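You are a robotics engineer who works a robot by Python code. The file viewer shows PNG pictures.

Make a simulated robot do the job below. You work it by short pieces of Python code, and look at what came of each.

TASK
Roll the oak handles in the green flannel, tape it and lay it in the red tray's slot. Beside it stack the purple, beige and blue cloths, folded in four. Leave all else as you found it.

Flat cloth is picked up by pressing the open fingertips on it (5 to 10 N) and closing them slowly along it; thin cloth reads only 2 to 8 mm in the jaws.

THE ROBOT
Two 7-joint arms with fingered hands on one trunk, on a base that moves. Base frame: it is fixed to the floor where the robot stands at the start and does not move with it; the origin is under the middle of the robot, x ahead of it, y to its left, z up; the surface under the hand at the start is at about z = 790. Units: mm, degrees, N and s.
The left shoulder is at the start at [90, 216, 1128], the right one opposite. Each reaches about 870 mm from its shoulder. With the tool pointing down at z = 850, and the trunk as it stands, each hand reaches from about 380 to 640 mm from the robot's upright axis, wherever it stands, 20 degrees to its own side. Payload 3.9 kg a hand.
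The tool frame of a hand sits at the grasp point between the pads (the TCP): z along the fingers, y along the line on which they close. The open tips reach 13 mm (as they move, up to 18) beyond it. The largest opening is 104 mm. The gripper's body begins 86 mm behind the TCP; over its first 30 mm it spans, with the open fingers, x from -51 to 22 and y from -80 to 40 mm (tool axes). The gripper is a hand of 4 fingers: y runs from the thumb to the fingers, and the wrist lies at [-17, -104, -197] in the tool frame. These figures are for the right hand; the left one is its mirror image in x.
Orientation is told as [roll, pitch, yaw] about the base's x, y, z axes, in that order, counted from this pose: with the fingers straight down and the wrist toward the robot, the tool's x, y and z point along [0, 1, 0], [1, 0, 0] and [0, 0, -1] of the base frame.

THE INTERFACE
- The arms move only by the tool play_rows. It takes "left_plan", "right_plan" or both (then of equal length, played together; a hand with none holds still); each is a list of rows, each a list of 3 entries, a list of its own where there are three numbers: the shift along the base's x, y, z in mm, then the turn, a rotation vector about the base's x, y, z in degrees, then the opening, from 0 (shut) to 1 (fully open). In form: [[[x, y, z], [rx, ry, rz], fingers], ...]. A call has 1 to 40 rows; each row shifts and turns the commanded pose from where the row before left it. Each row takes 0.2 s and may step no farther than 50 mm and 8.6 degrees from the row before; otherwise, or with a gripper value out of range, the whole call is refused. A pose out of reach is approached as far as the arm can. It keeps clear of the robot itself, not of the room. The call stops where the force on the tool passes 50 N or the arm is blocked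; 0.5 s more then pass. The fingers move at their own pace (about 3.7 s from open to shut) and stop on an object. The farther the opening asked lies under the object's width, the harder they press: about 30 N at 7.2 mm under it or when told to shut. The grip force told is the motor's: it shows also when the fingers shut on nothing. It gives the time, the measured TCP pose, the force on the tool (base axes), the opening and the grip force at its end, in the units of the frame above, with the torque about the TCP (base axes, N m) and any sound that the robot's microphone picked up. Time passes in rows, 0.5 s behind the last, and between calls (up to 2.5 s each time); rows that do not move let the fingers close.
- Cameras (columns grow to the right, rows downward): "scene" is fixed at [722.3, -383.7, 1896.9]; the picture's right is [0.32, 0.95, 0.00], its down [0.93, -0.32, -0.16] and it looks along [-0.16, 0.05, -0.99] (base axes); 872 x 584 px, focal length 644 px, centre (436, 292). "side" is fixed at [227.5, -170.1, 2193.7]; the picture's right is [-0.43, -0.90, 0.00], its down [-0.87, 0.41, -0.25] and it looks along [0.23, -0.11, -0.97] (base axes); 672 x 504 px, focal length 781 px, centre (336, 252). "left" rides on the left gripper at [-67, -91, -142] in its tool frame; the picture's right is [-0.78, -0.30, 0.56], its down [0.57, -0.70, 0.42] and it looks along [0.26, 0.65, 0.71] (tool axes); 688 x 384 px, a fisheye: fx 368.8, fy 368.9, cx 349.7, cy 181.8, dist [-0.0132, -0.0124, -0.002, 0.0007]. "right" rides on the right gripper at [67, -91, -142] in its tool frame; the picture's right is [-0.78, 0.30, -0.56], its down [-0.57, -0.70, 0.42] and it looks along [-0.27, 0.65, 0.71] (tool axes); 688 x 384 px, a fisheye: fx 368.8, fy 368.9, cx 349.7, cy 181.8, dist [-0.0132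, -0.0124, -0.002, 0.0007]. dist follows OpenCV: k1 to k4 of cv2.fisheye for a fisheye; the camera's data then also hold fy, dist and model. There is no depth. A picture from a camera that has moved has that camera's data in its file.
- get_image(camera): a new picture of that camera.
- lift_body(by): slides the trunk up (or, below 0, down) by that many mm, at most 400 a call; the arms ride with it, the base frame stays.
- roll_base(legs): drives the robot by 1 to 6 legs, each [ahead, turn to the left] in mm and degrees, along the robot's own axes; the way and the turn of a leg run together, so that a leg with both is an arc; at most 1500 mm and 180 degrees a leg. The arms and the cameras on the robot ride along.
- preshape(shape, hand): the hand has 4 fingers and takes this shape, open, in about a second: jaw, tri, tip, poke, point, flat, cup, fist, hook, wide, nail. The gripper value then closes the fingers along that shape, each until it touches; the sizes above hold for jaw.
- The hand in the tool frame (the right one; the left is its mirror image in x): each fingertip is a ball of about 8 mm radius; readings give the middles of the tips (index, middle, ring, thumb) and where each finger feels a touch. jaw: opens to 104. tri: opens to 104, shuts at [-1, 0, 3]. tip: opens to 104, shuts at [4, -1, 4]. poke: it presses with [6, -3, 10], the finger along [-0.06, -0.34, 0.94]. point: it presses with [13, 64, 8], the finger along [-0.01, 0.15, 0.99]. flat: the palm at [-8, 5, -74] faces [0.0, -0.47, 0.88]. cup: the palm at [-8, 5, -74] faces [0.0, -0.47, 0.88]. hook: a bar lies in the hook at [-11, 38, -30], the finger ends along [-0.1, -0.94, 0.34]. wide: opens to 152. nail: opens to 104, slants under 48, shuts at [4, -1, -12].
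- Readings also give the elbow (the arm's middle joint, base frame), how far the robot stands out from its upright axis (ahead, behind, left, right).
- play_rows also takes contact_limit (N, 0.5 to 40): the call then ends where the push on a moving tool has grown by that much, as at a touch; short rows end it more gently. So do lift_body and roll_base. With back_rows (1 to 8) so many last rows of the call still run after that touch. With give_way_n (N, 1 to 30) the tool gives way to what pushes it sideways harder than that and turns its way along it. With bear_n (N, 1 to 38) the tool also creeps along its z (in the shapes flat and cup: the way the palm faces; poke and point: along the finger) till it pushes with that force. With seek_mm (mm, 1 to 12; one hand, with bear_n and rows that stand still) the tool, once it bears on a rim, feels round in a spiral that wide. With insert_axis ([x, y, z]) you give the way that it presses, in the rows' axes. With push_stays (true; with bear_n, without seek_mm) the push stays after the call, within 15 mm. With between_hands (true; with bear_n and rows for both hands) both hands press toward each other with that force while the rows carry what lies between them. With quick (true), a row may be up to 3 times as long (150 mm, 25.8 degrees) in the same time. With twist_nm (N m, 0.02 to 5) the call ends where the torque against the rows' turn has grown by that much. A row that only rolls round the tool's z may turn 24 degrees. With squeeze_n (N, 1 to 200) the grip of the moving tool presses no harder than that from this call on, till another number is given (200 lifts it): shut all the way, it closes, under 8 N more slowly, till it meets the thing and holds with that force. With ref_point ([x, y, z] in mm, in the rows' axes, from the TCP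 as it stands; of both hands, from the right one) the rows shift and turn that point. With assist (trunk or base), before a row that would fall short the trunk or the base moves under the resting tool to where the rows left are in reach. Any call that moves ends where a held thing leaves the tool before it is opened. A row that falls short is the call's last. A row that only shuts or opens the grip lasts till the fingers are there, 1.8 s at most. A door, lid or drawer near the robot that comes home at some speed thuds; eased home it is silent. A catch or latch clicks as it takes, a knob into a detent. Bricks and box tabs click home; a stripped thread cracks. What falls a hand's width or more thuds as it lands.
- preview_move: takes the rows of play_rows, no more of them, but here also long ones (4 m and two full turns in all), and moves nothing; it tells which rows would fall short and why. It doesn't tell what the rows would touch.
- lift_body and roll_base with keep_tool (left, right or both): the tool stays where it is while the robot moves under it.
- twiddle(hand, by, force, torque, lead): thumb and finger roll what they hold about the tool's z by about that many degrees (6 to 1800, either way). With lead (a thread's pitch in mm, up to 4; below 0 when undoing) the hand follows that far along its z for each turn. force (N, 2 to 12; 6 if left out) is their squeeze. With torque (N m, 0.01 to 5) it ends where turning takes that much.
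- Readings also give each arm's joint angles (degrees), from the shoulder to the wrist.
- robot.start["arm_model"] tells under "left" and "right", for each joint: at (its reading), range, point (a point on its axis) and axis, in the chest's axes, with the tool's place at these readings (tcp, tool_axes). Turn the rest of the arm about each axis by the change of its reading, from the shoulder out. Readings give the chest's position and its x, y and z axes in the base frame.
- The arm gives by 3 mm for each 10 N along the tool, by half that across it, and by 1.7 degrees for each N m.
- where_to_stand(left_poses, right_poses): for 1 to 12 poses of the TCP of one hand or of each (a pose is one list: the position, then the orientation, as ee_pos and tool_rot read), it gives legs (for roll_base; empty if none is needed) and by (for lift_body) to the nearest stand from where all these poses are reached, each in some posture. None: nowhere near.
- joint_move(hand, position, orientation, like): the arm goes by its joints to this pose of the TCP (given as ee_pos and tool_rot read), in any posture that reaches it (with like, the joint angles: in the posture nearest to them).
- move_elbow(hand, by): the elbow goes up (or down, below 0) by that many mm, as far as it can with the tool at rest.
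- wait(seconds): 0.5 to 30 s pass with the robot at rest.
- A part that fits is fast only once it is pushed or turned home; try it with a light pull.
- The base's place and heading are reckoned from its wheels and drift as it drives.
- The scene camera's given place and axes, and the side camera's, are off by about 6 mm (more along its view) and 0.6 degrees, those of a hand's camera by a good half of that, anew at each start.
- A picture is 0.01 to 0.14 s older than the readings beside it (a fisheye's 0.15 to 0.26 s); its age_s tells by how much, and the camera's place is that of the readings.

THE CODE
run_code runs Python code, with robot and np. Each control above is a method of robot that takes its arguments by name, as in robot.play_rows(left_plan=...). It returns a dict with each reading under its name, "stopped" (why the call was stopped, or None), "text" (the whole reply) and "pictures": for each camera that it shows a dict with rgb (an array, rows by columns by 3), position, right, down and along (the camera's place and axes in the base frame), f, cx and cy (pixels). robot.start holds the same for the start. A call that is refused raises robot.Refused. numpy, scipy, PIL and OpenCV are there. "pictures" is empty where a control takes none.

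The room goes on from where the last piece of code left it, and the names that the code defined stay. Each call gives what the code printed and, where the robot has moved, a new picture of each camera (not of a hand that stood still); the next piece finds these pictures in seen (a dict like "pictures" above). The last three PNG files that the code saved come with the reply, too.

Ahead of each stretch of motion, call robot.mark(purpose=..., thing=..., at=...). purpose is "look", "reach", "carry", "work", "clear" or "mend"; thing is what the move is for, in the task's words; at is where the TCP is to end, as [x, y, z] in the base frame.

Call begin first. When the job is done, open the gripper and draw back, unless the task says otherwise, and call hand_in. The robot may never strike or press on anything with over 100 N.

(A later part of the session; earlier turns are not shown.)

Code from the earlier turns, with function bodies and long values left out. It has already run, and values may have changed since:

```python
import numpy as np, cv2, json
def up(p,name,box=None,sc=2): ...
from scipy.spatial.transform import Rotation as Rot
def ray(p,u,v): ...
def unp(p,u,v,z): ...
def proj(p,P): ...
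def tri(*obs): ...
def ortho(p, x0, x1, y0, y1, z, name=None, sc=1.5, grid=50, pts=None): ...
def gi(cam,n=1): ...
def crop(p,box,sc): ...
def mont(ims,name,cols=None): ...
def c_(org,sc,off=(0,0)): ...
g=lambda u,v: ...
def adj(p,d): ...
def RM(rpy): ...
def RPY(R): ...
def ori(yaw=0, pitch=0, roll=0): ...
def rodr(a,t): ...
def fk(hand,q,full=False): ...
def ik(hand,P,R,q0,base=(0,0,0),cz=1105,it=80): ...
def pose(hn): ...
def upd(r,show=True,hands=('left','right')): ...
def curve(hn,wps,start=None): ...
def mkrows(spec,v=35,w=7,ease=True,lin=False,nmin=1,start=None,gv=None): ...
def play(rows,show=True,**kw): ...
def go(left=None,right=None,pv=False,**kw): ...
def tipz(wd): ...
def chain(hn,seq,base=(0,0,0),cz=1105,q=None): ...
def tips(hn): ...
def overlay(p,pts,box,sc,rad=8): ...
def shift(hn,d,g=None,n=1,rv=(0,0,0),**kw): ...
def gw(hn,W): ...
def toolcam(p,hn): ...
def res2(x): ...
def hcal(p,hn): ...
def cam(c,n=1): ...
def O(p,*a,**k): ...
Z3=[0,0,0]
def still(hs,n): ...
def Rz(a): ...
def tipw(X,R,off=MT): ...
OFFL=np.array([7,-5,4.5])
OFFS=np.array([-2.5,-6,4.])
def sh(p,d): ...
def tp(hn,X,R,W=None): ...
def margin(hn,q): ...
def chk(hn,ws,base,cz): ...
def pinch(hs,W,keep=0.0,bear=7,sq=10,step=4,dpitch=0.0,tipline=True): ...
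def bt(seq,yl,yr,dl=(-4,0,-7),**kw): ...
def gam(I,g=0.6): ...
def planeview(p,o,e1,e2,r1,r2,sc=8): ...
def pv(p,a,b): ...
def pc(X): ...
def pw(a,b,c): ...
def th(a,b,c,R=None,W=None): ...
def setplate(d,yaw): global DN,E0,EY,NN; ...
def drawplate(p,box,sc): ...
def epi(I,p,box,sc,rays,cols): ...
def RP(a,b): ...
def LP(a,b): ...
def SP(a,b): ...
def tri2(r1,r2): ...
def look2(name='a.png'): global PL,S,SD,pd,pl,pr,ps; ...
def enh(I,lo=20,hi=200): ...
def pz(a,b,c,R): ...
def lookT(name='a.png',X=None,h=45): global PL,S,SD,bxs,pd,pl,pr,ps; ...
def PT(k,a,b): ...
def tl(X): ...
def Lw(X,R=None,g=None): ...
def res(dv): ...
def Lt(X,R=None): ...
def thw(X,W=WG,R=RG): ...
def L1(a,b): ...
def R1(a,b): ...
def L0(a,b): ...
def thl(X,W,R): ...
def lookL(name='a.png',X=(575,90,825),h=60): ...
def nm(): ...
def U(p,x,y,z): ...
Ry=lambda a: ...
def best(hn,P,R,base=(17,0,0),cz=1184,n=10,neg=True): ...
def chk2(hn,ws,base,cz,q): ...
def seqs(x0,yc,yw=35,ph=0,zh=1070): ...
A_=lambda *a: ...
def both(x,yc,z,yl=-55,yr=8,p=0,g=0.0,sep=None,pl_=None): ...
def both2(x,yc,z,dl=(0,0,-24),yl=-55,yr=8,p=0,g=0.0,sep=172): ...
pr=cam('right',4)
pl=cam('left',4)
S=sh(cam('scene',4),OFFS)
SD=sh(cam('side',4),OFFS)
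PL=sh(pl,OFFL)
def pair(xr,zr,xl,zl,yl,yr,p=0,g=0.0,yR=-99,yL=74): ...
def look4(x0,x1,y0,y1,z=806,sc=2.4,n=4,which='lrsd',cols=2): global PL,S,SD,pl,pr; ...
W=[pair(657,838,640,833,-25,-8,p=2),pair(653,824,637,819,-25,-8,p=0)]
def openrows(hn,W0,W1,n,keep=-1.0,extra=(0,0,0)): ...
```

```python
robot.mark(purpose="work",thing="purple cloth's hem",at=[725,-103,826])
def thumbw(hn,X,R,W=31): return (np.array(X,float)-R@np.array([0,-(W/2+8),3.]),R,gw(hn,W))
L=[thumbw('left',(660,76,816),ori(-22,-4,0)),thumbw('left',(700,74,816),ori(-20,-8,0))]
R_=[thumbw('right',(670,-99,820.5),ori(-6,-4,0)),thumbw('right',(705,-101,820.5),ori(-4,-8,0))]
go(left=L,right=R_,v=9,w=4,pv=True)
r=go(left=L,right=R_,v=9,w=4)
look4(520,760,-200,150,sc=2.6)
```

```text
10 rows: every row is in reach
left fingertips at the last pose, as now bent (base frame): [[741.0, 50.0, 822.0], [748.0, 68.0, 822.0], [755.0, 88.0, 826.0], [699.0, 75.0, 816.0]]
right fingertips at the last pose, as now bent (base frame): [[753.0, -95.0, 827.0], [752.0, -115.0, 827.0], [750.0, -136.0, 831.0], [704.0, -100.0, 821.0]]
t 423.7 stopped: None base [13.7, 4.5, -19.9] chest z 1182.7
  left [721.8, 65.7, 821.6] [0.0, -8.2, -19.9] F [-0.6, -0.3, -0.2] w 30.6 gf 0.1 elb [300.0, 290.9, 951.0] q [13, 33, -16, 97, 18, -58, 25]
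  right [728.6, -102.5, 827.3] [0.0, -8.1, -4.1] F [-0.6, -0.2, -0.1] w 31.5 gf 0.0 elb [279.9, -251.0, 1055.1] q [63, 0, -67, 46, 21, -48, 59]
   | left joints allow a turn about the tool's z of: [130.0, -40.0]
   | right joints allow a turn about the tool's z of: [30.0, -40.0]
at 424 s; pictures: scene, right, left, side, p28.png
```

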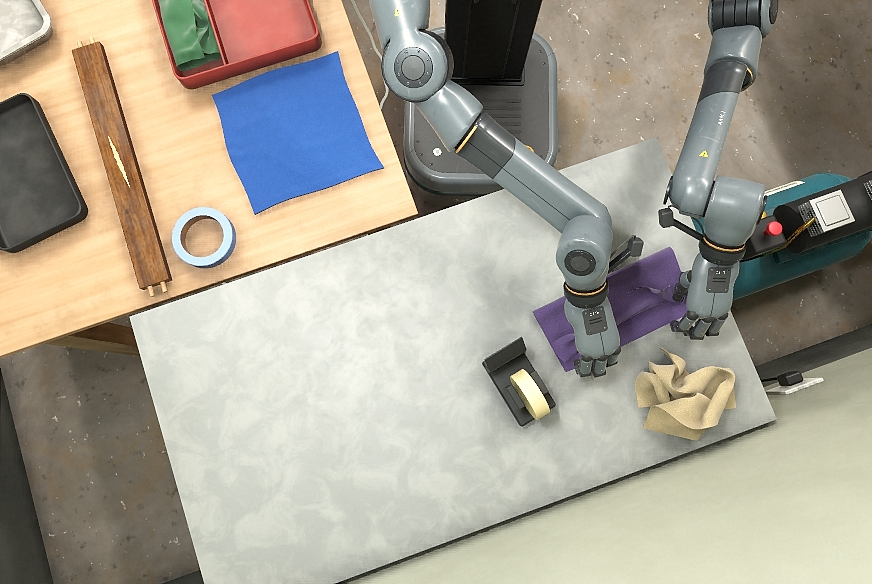

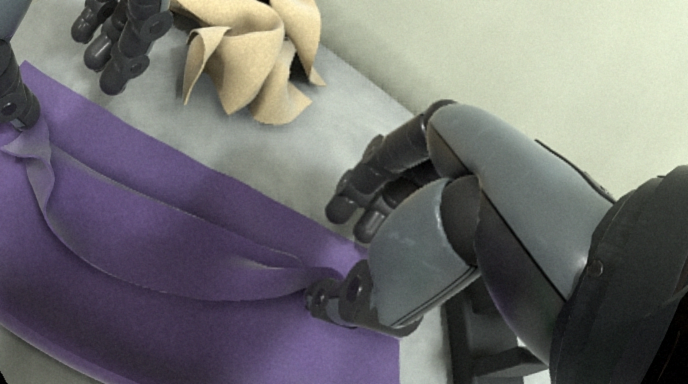

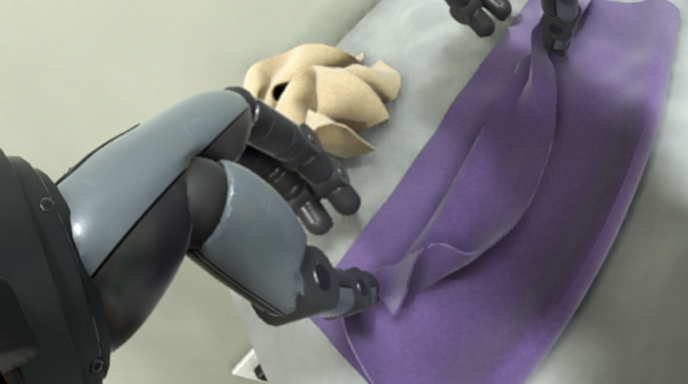

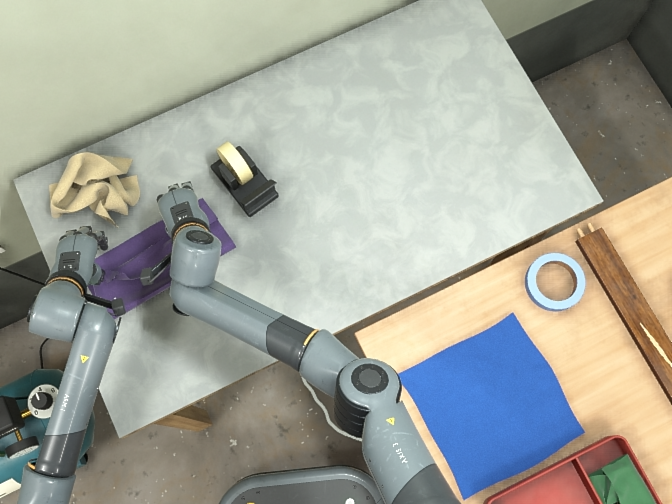

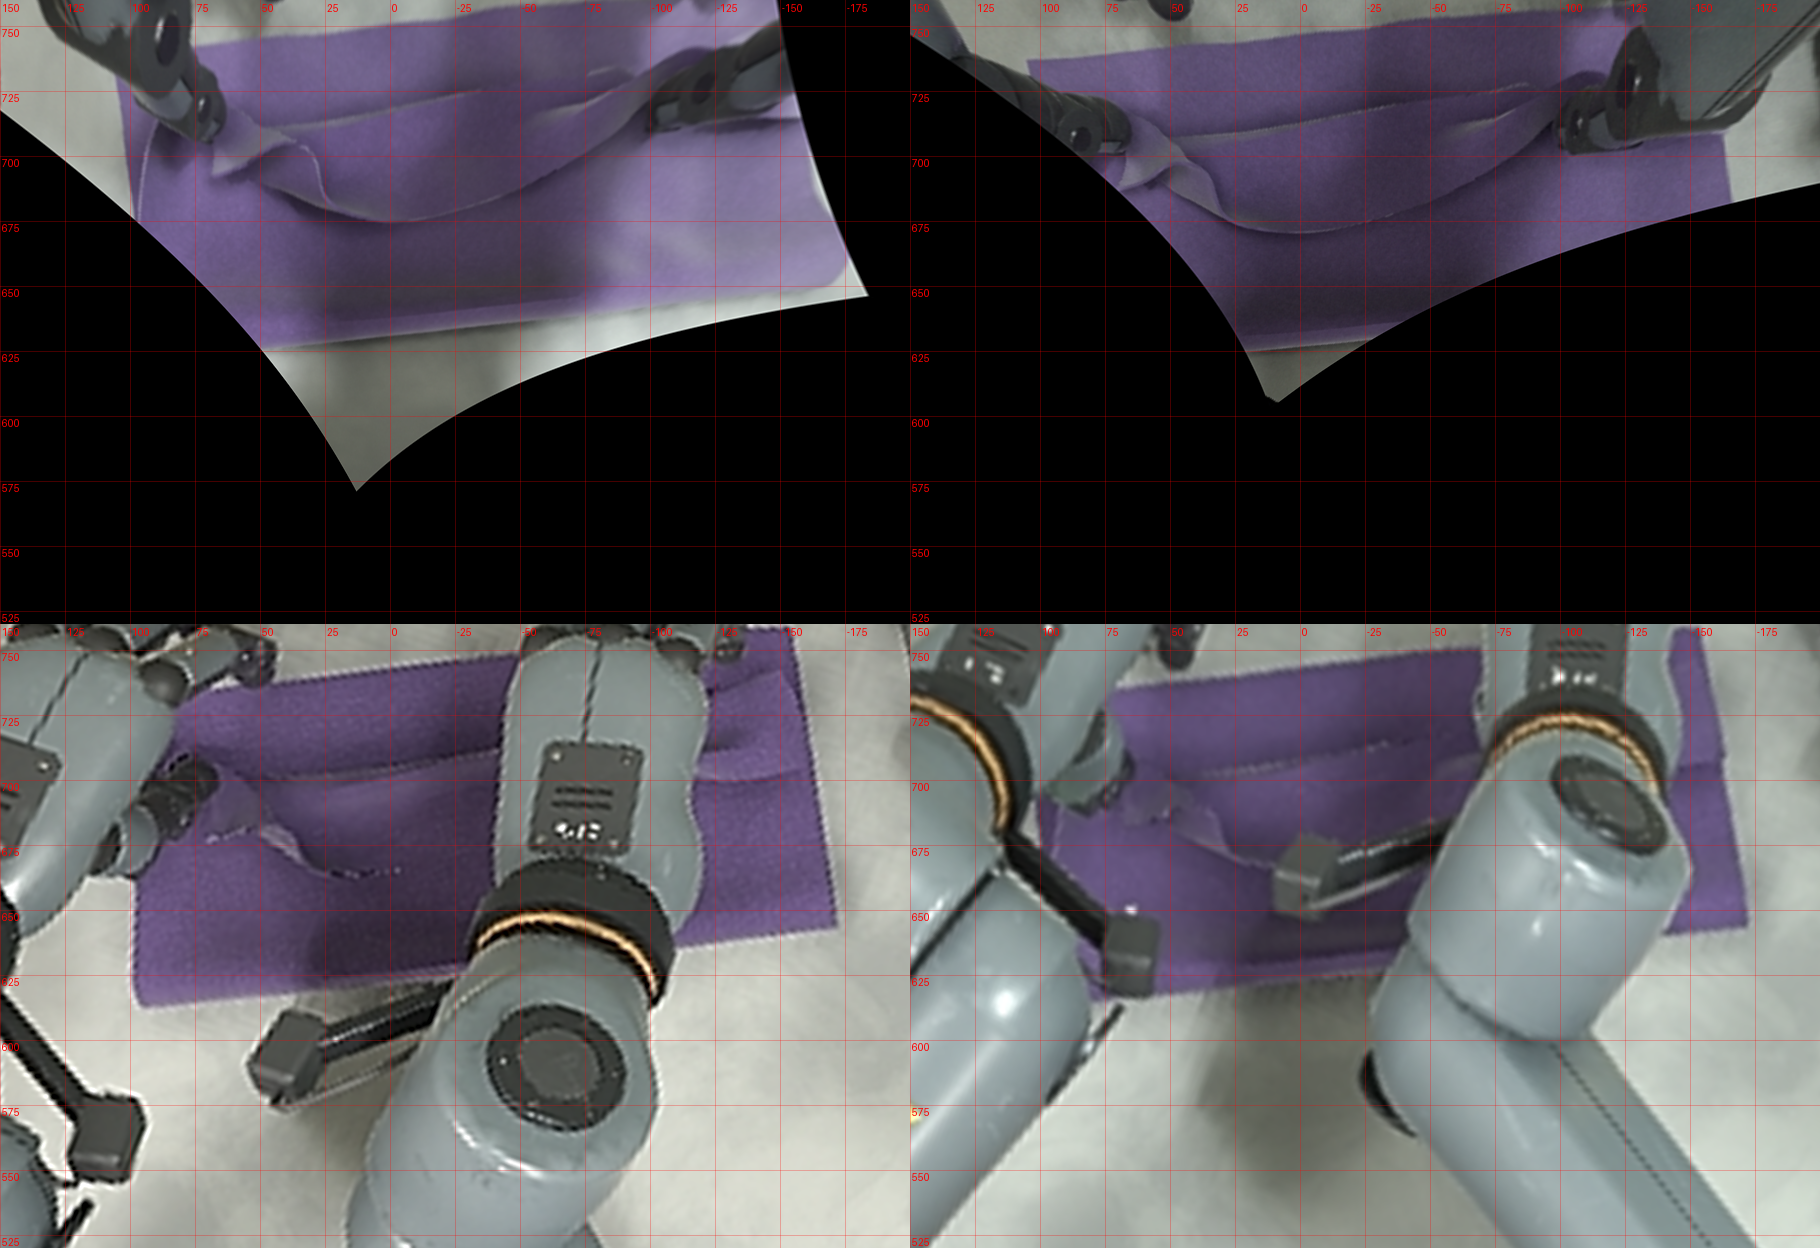

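```python
robot.mark(purpose="mend",thing="purple cloth's curled hem",at=[636,-8,818])
L=[(A_(700,67,826),ori(-20,-8,0),None),(A_(672,50,850),ori(-12,-6,0),gw('left',15)),(A_(636,-6,848),ori(5,-3,0),gw('left',4))]
R_=[(A_(706,-103,832),ori(-4,-8,0),None),(A_(660,-150,870),ori(15,-6,0),gw('right',36)),(A_(560,-250,900),ori(55,0,0),gw('right',44))]
go(left=L,right=R_,v=[10,20,25],w=7,pv=True)
r=go(left=L,right=R_,v=[10,20,25],w=7)
look4(580,800,-200,130,sc=2.7,n=8)
print(tips('left'))
```

```text
14 rows: every row is in reach
left fingertips at the last pose, as now bent (base frame): [[660.0, -12.0, 846.0], [659.0, 7.0, 846.0], [657.0, 28.0, 850.0], [611.0, -8.0, 844.0]]
right fingertips at the last pose, as now bent (base frame): [[566.0, -225.0, 896.0], [582.0, -236.0, 896.0], [600.0, -248.0, 900.0], [545.0, -270.0, 897.0]]
t 427.0 stopped: None base [13.7, 4.5, -19.9] chest z 1182.3
  left [636.0, -6.2, 848.6] [0.2, -3.1, 5.0] F [-0.3, 0.0, -0.3] w 5.8 gf 0.1 elb [281.8, 221.9, 919.9] q [14, 19, -25, 106, -9, -87, 54]
  right [559.4, -249.7, 900.7] [0.1, -0.1, 55.2] F [-0.2, -0.2, 0.0] w 43.2 gf 0.0 elb [182.2, -466.9, 1112.0] q [58, 49, -58, 96, 89, -57, -25]
   | left joints allow a turn about the tool's z of: [240.0, -70.0]
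   | right joints allow a turn about the tool's z of: [180.0, -100.0]
[[644.819345   -12.14239608 845.71953431]
 [643.9361459    5.74754844 846.11933988]
 [642.71276064  24.70246486 849.21360425]
 [630.77866648  -6.24967563 846.71712757]]
at 427 s; pictures: scene, right, left, side, p29.png
```

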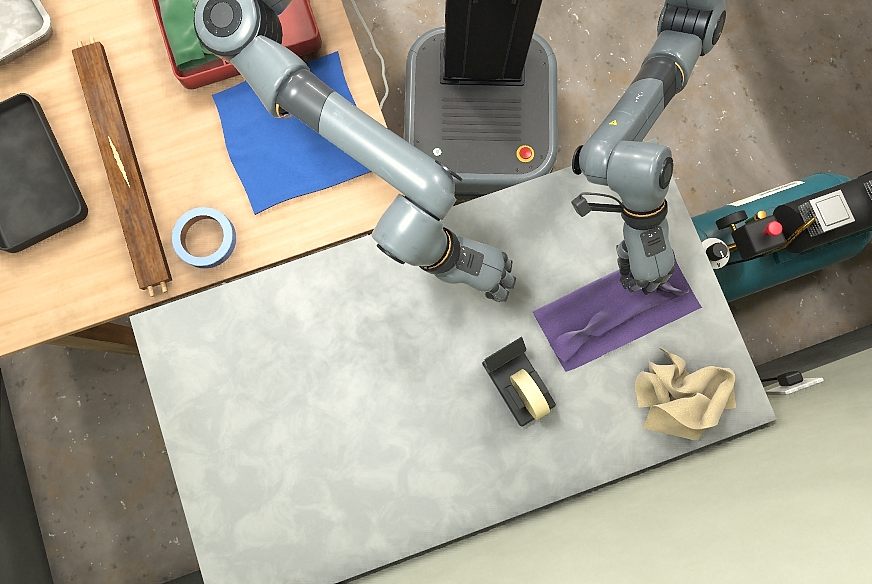

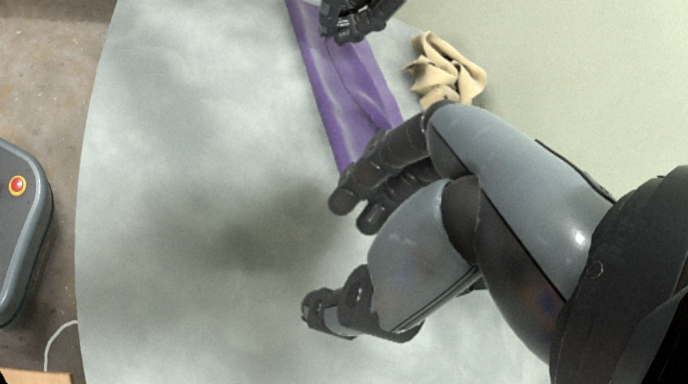

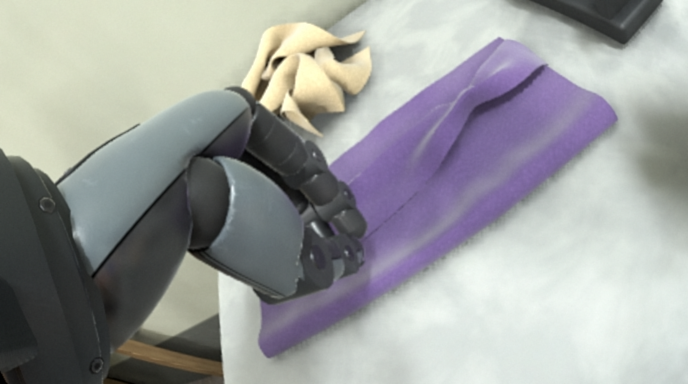

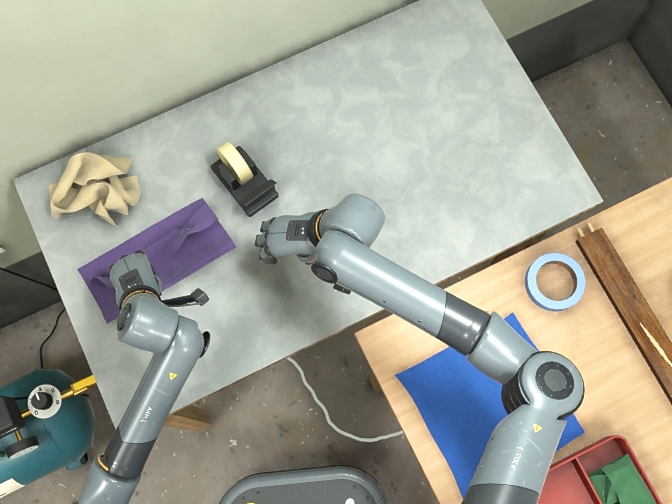

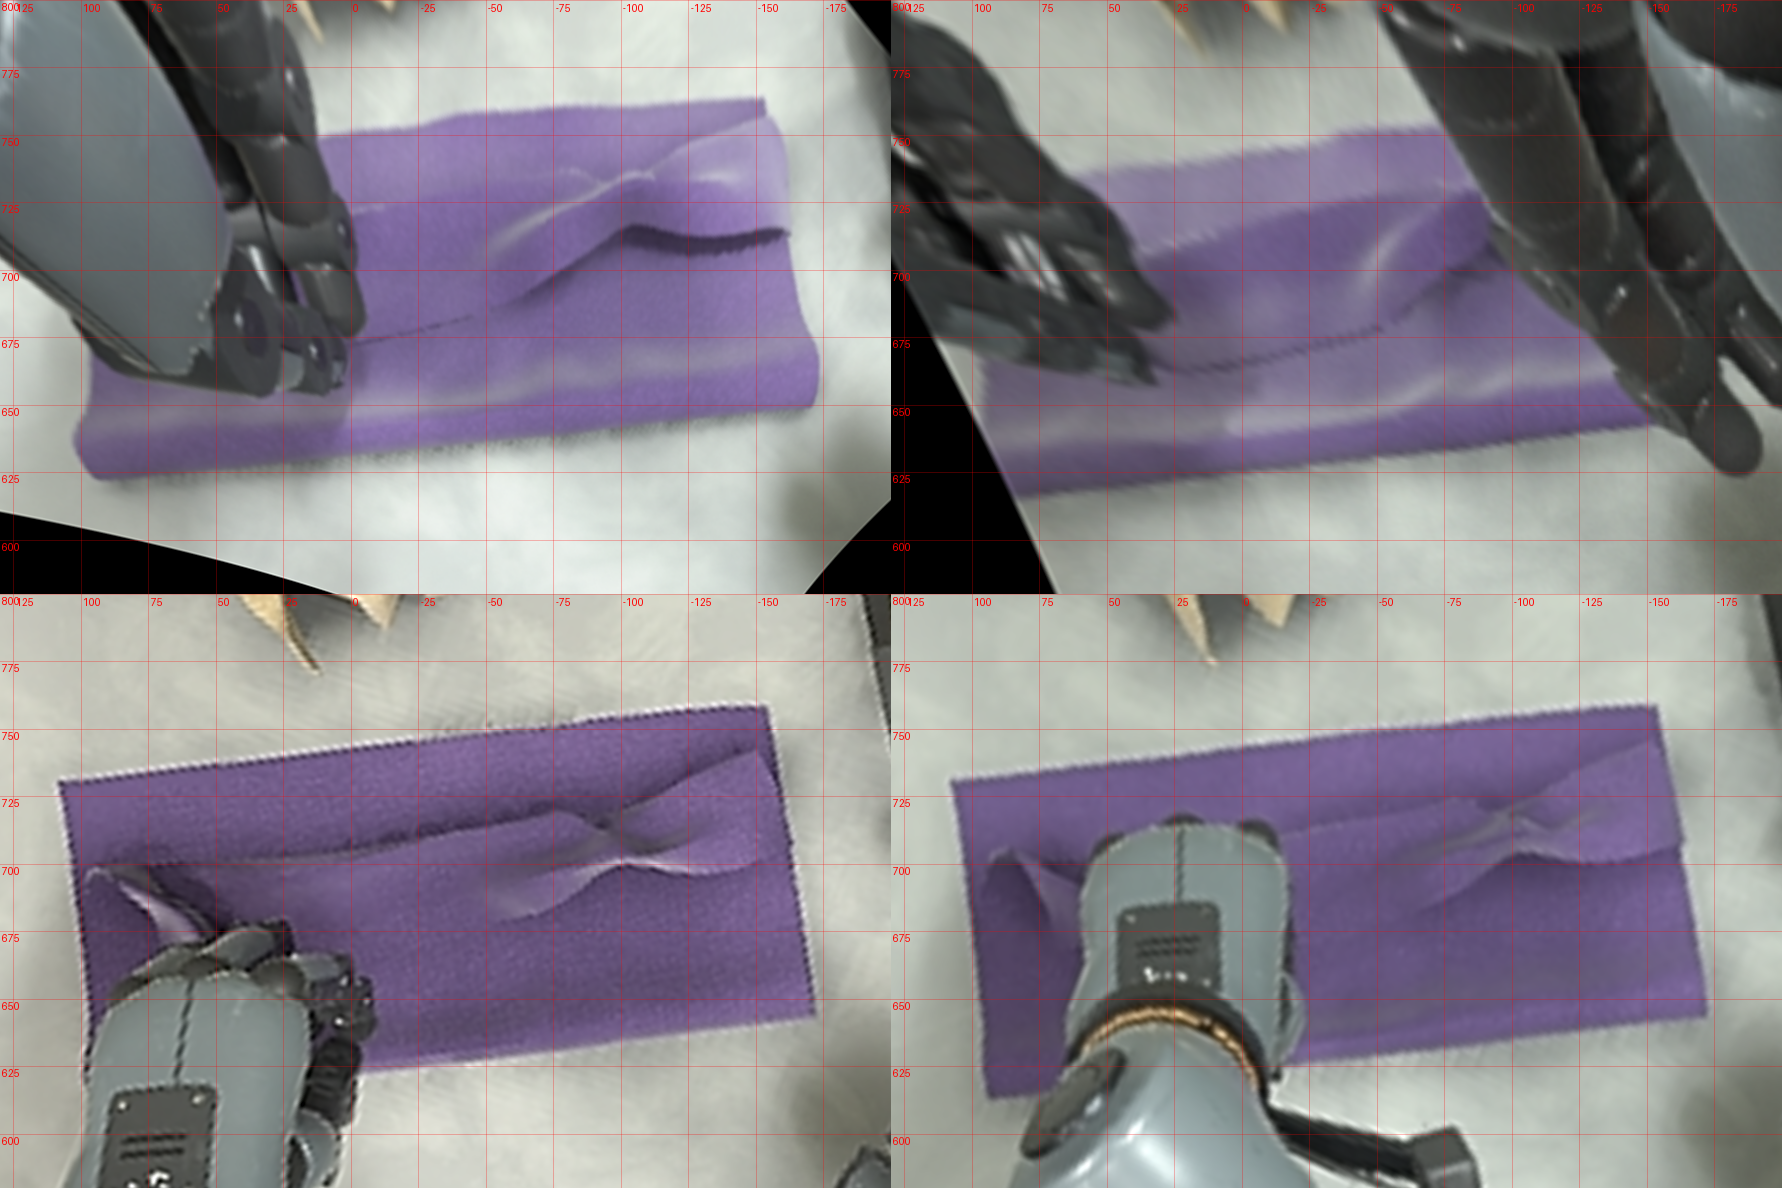

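```python
RLp=ori(-25,0,0)
r=go(left=[(A_(630,45,840),ori(-18,0,0),0.0),(A_(630,58,826),RLp,0.0)],v=15,w=7,squeeze_n=6)
r=play(still(['left'],5),bear_n=4)
d=Rot.from_euler('z',0,degrees=True).apply([-128,0,0])
rows=[[(np.array(d)*f).tolist(),[0,0,-6.0*f],0.0] for f in np.array([.4,.8]+[1]*7+[.8,.4])/9.4]
r=play({'left_plan':rows},bear_n=4,push_stays=True)
look4(450,680,-200,130,sc=2.7,n=8)
```

```text
t 428.9 stopped: None base [13.7, 4.5, -19.9] chest z 1182.3
  left [629.6, 58.4, 826.2] [-0.1, 0.0, -24.9] F [-0.5, 0.0, -0.1] w 0.0 gf 3.0 elb [260.0, 305.9, 937.1] q [5, 32, -15, 113, 20, -72, 22]
   | left joints allow a turn about the tool's z of: [210.0, -110.0]
t 430.4 stopped: None base [13.7, 4.5, -19.9] chest z 1182.3
  left [629.8, 58.5, 817.5] [0.0, 0.0, -24.8] F [-0.3, -0.2, -0.2] w 0.0 gf 6.5 elb [257.1, 305.0, 936.0] q [4, 32, -15, 112, 20, -70, 22]
   | left_mean force: [-0.3, -0.23, -0.06]
   | right_mean force: [-0.25, -0.4, -0.07]
   | left joints allow a turn about the tool's z of: [210.0, -120.0]
t 433.0 stopped: None base [13.7, 4.5, -19.9] chest z 1182.3
  left [502.2, 58.0, 813.4] [-0.1, -0.2, -31.0] F [1.0, 0.2, 5.1] w 0.0 gf 6.2 elb [158.2, 345.1, 938.9] q [-16, 33, -19, 133, 13, -69, 22]
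   | left_still pressing with: 4
   | left joints allow a turn about the tool's z of: [240.0, -100.0]
at 433 s; pictures: scene, left, side, p30.png
```

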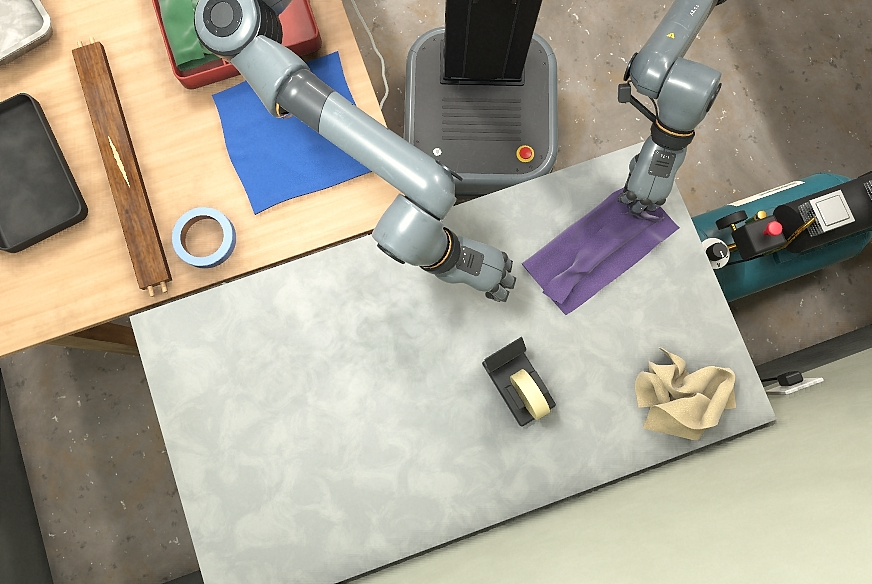

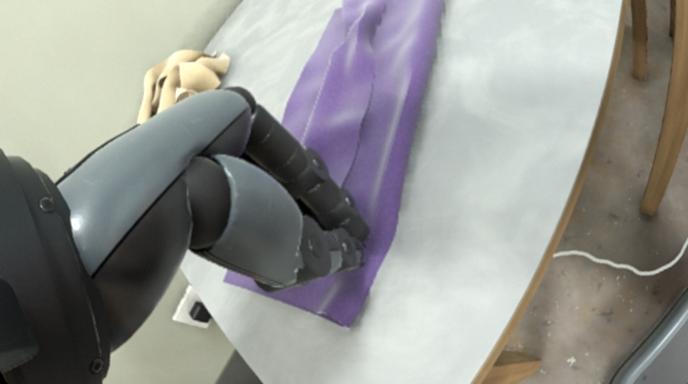

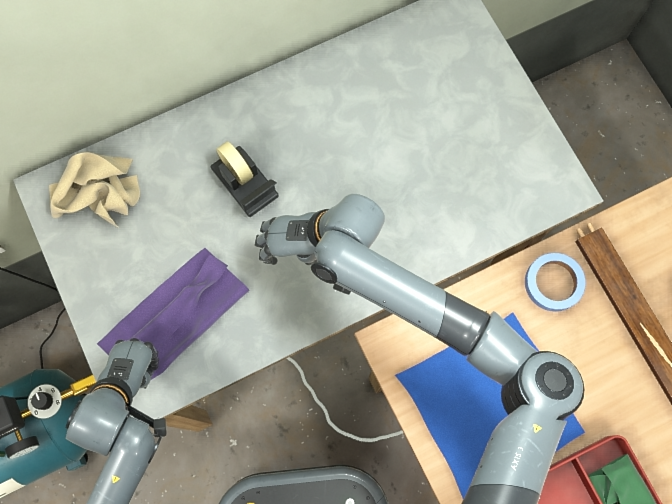

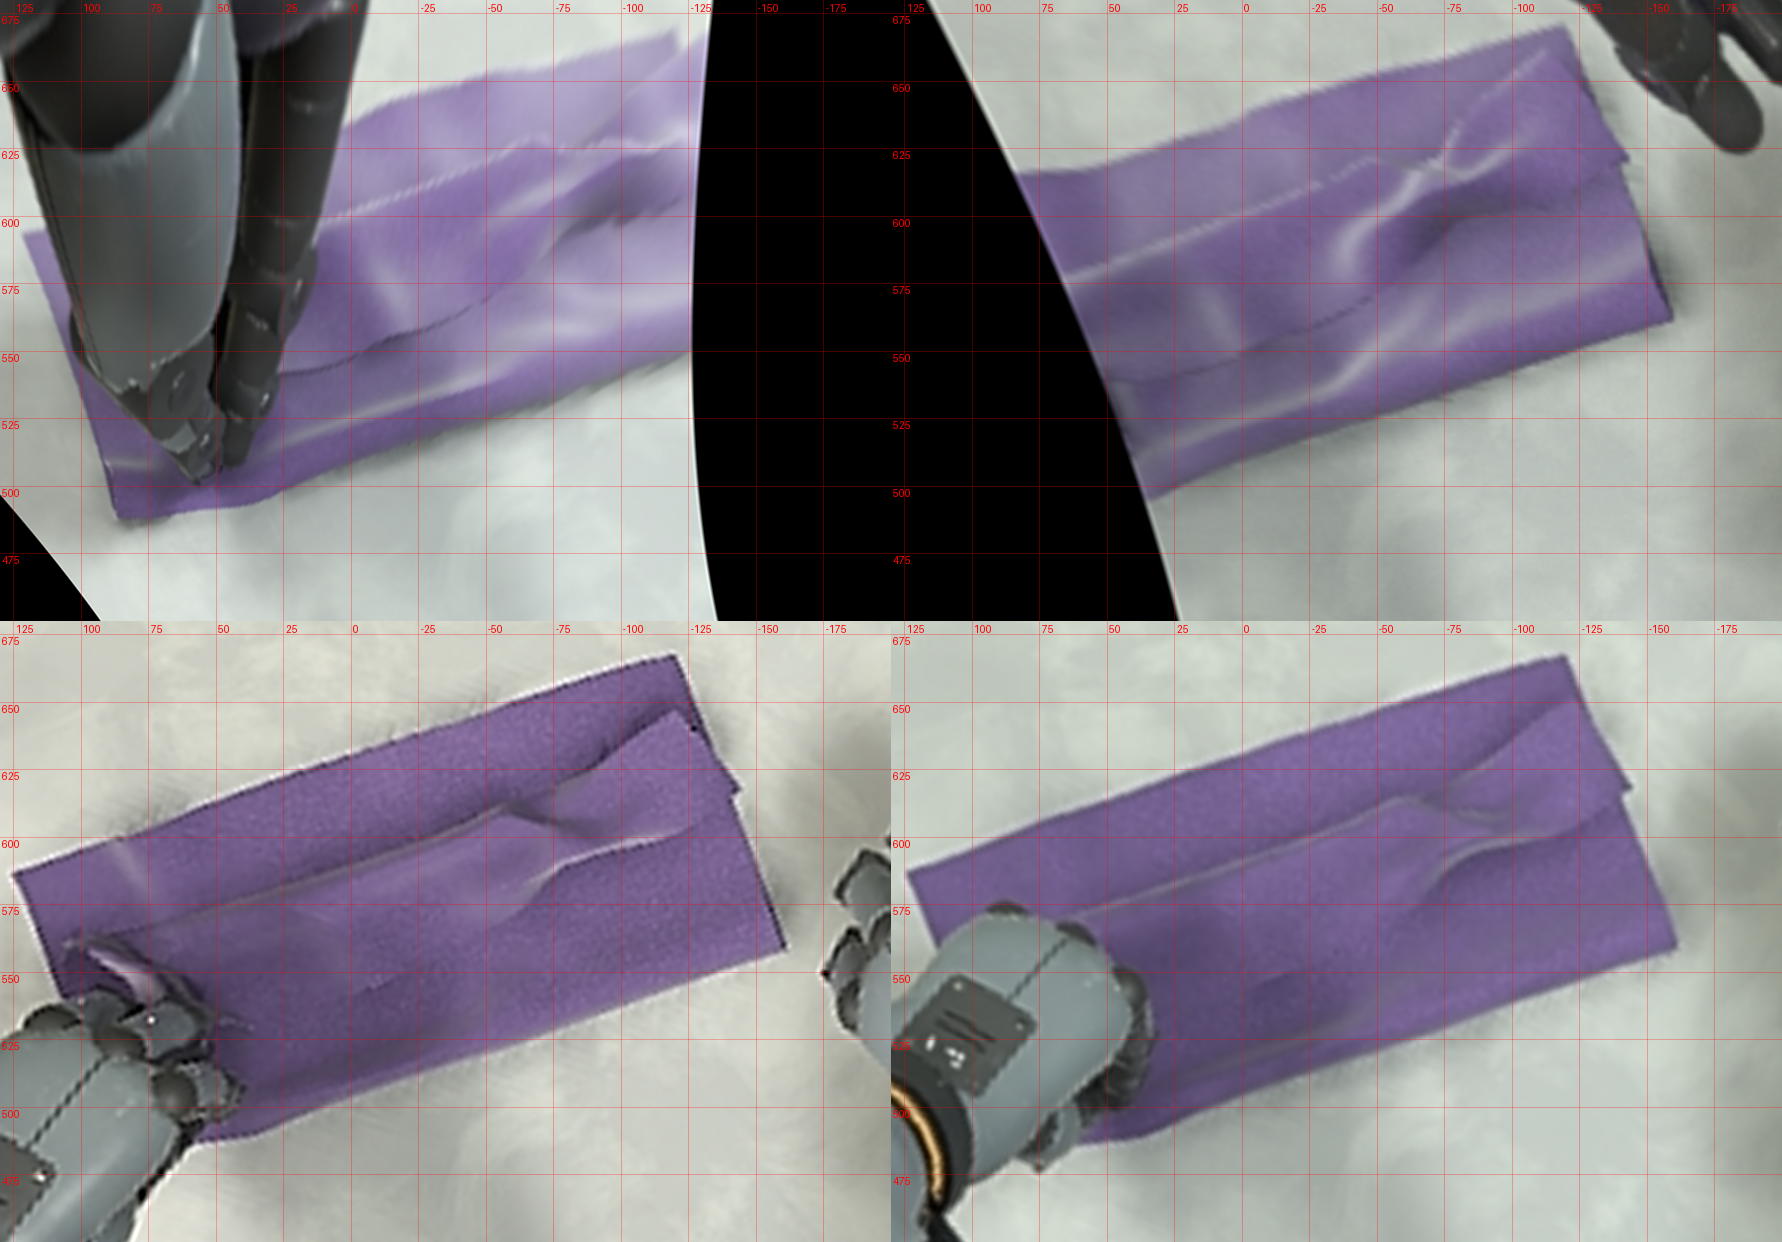

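```python
RS=ori(55,-33,0);WS=56
def tw(X,R=RS): return thumbw('right',X,R,WS)
path=[tw((555,-150,870),ori(55,-20,0)),tw((566,-104,830)),tw((574,-93,821))]
full=path+[tw((597,-80,821)),tw((590,-50,824)),tw((582,-20,832)),tw((600,-8,840)),tw((640,4,835))]
go(right=full,v=15,w=6,pv=True)
r=go(right=path,v=[25,18,8],w=7)
print(tips('right'))
pr=cam('right',8);pl=cam('left',8)
mont([gam(crop(pl,(230,0,530,300),3),0.8),gam(crop(pr,(130,84,430,384),3),0.7)],nm(),2)
```

```text
26 rows: every row is in reach
right fingertips at the last pose, as now bent (base frame): [[665.0, 55.0, 870.0], [682.0, 44.0, 870.0], [698.0, 30.0, 873.0], [643.0, 7.0, 838.0]]
t 435.8 stopped: None base [13.7, 4.5, -19.9] chest z 1182.4
  right [591.2, -69.4, 842.2] [0.3, -33.0, 54.7] F [-0.6, -0.4, -1.0] w 55.9 gf 0.1 elb [184.2, -397.0, 1009.0] q [43, 30, -57, 90, 89, -25, -40]
   | left_still pressing with: 4
   | right joints allow a turn about the tool's z of: [0.0, -160.0]
[[601.91374038 -36.57740863 858.4340156 ]
 [618.5940577  -49.1928772  858.71144424]
 [635.68101806 -64.38427253 862.41513072]
 [574.0734999  -93.3911082  819.83887924]]
at 436 s; pictures: scene, right, side, p31.png
```

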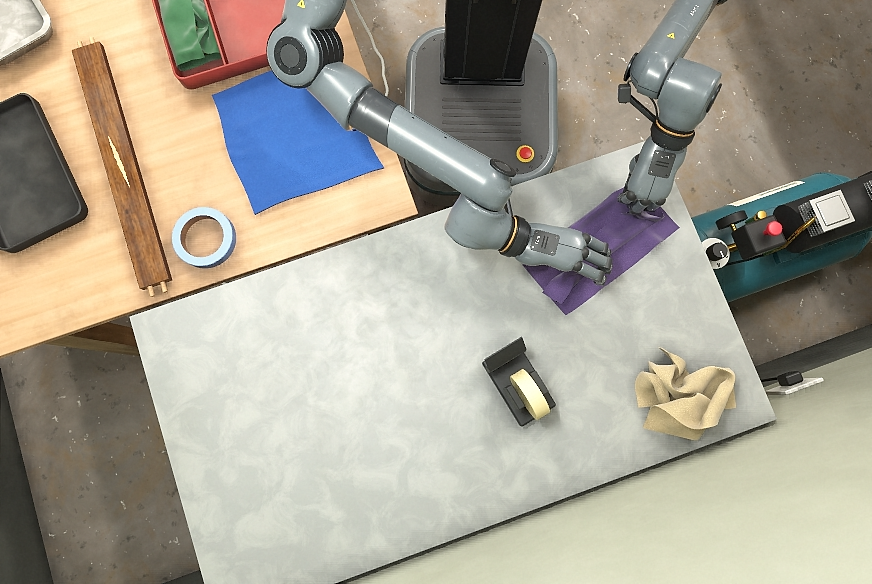

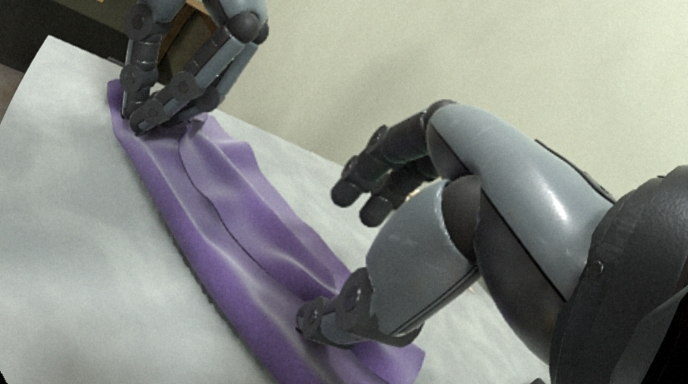

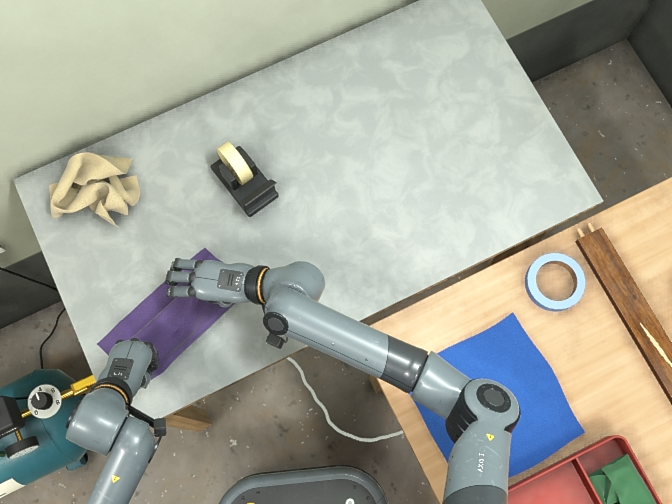

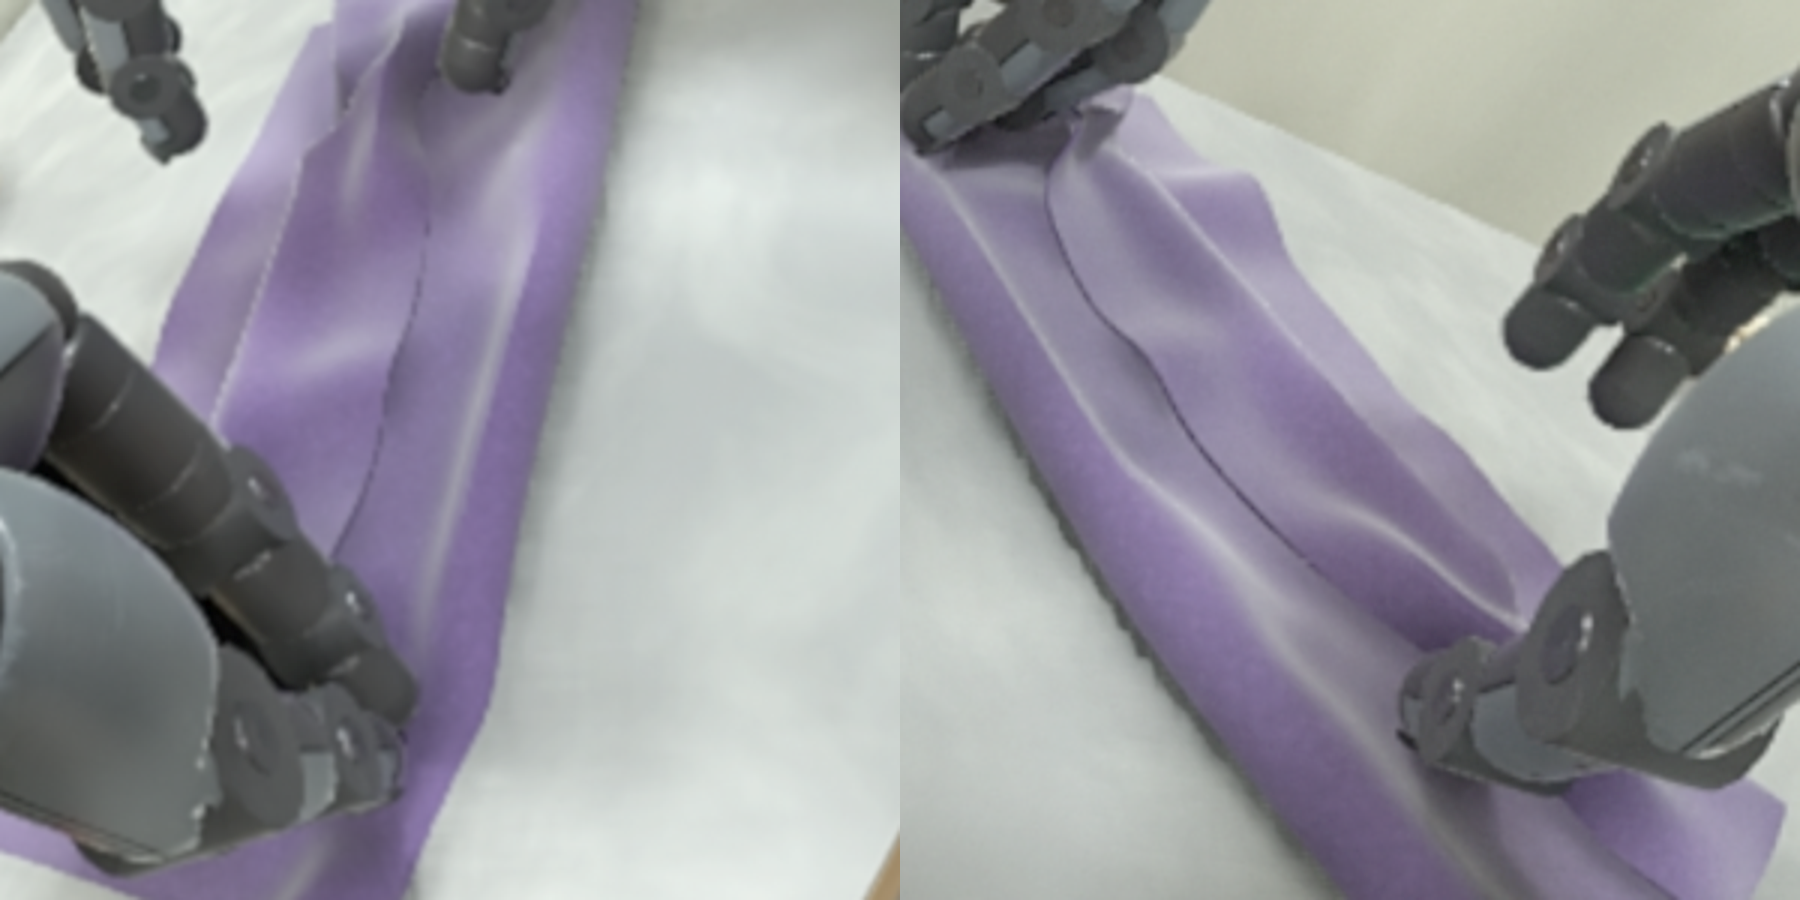

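```python
r=go(right=[tw((575,-91,816.5)),tw((594,-72,816.5))],v=4,ease=False)
print(tips('right'))
def lk(bl=(230,0,530,300),br=(130,84,430,384),s=3):
    global pr,pl,PL
    pr=cam('right',8);pl=cam('left',8);PL=sh(pl,OFFL)
    mont([gam(crop(pl,bl,s),0.8),gam(crop(pr,br,s),0.7)],nm(),2)
lk()
```

```text
t 437.7 stopped: None base [13.7, 4.5, -19.9] chest z 1182.4
  right [609.6, -48.5, 839.8] [-0.1, -33.0, 55.0] F [-0.8, -1.2, 2.2] w 55.9 gf 0.1 elb [202.0, -374.9, 1008.1] q [45, 24, -58, 85, 89, -25, -41]
   | left_still pressing with: 4
   | right joints allow a turn about the tool's z of: [0.0, -80.0]
[[620.1890582  -15.60751611 855.97424959]
 [636.88582301 -28.19791724 856.37405497]
 [653.97648716 -43.352104   860.21069706]
 [592.6150192  -72.59093785 817.43826615]]
at 438 s; pictures: scene, right, side, p32.png
```

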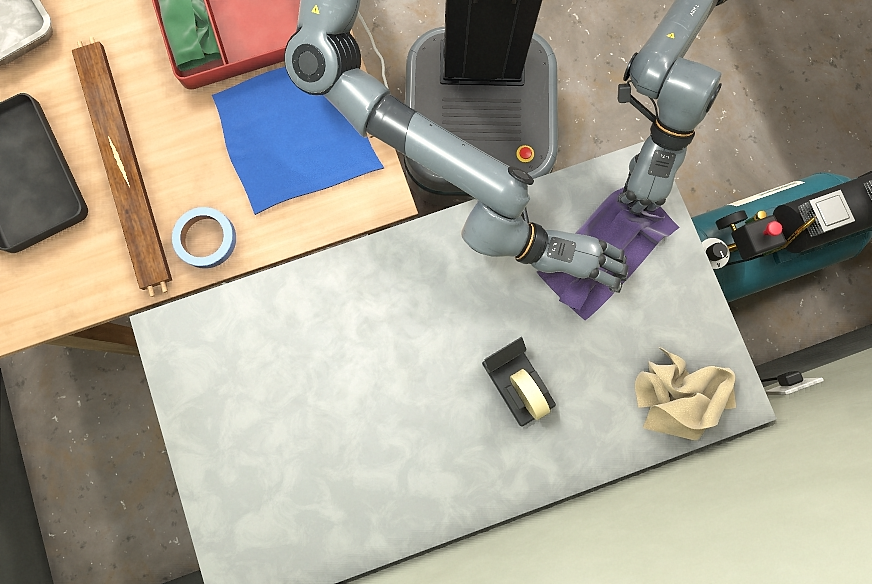

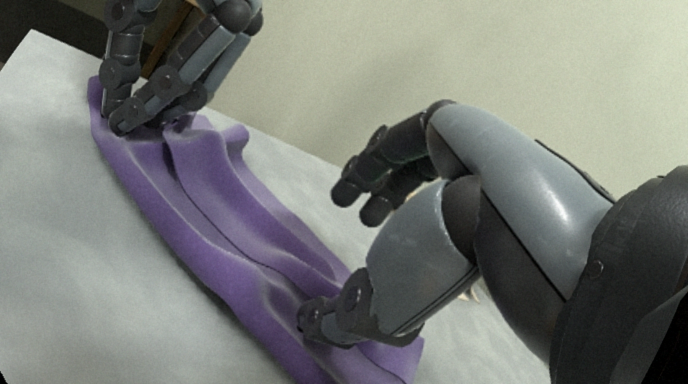

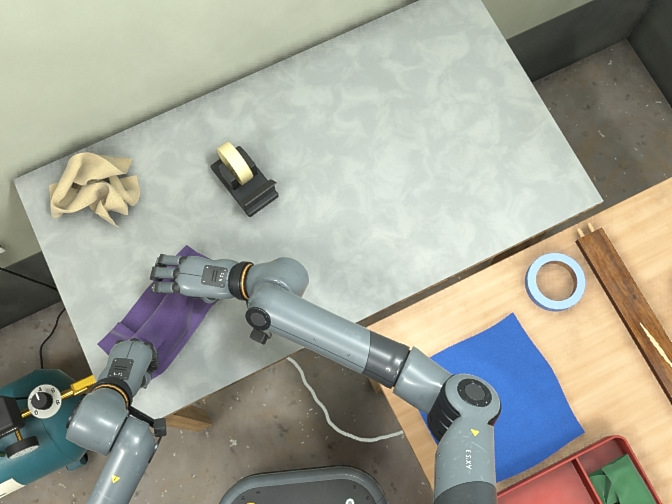

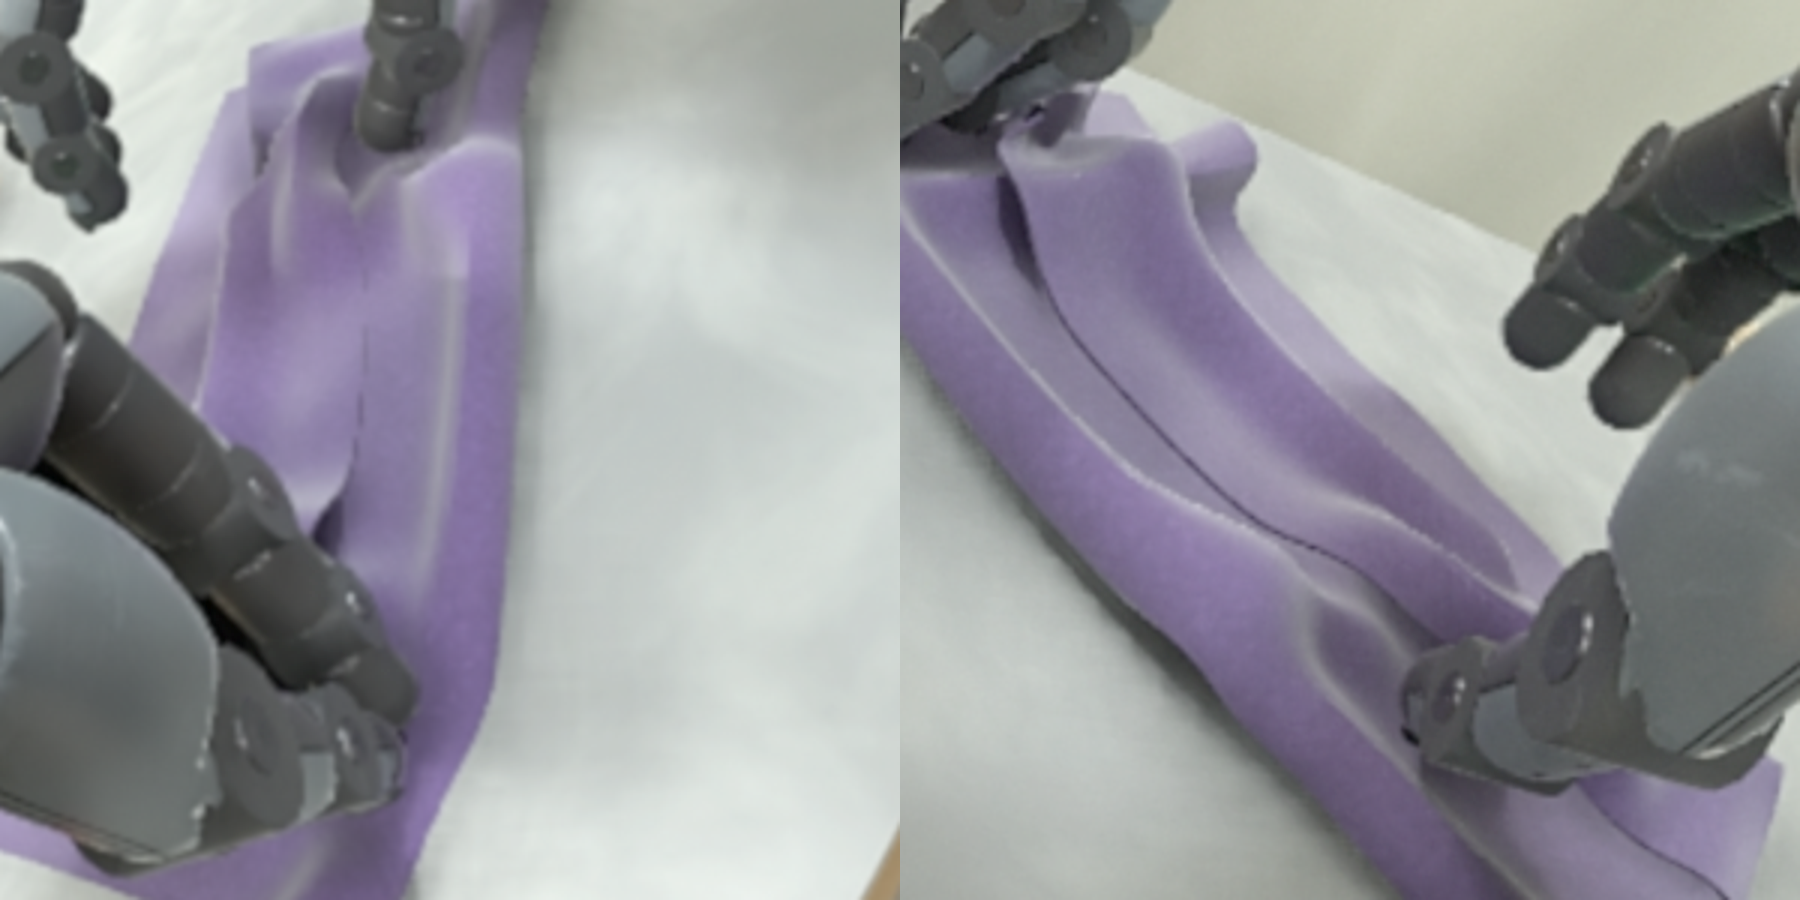

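```python
pr=cam('right',16);pl=cam('left',16);PL=sh(pl,OFFL);S=sh(cam('scene',10),OFFS);SD=sh(cam('side',10),OFFS)
mont([gam(crop(pr,(80,60,260,240),5),0.7),gam(crop(pl,(250,110,430,290),5),0.7),O(S,470,630,-30,130,812,sc=5.6,grid=10),O(SD,470,630,-30,130,812,sc=5.6,grid=10)],nm(),2)
print(tips('left')+OFFL)
```

```text
[[510.25997588  43.73564866 814.212572  ]
 [517.74798529  61.05179914 813.87993482]
 [523.90132019  77.31164064 817.65008391]
 [505.55106477  54.14978236 815.00122615]]
at 438 s; pictures: p33.png
```

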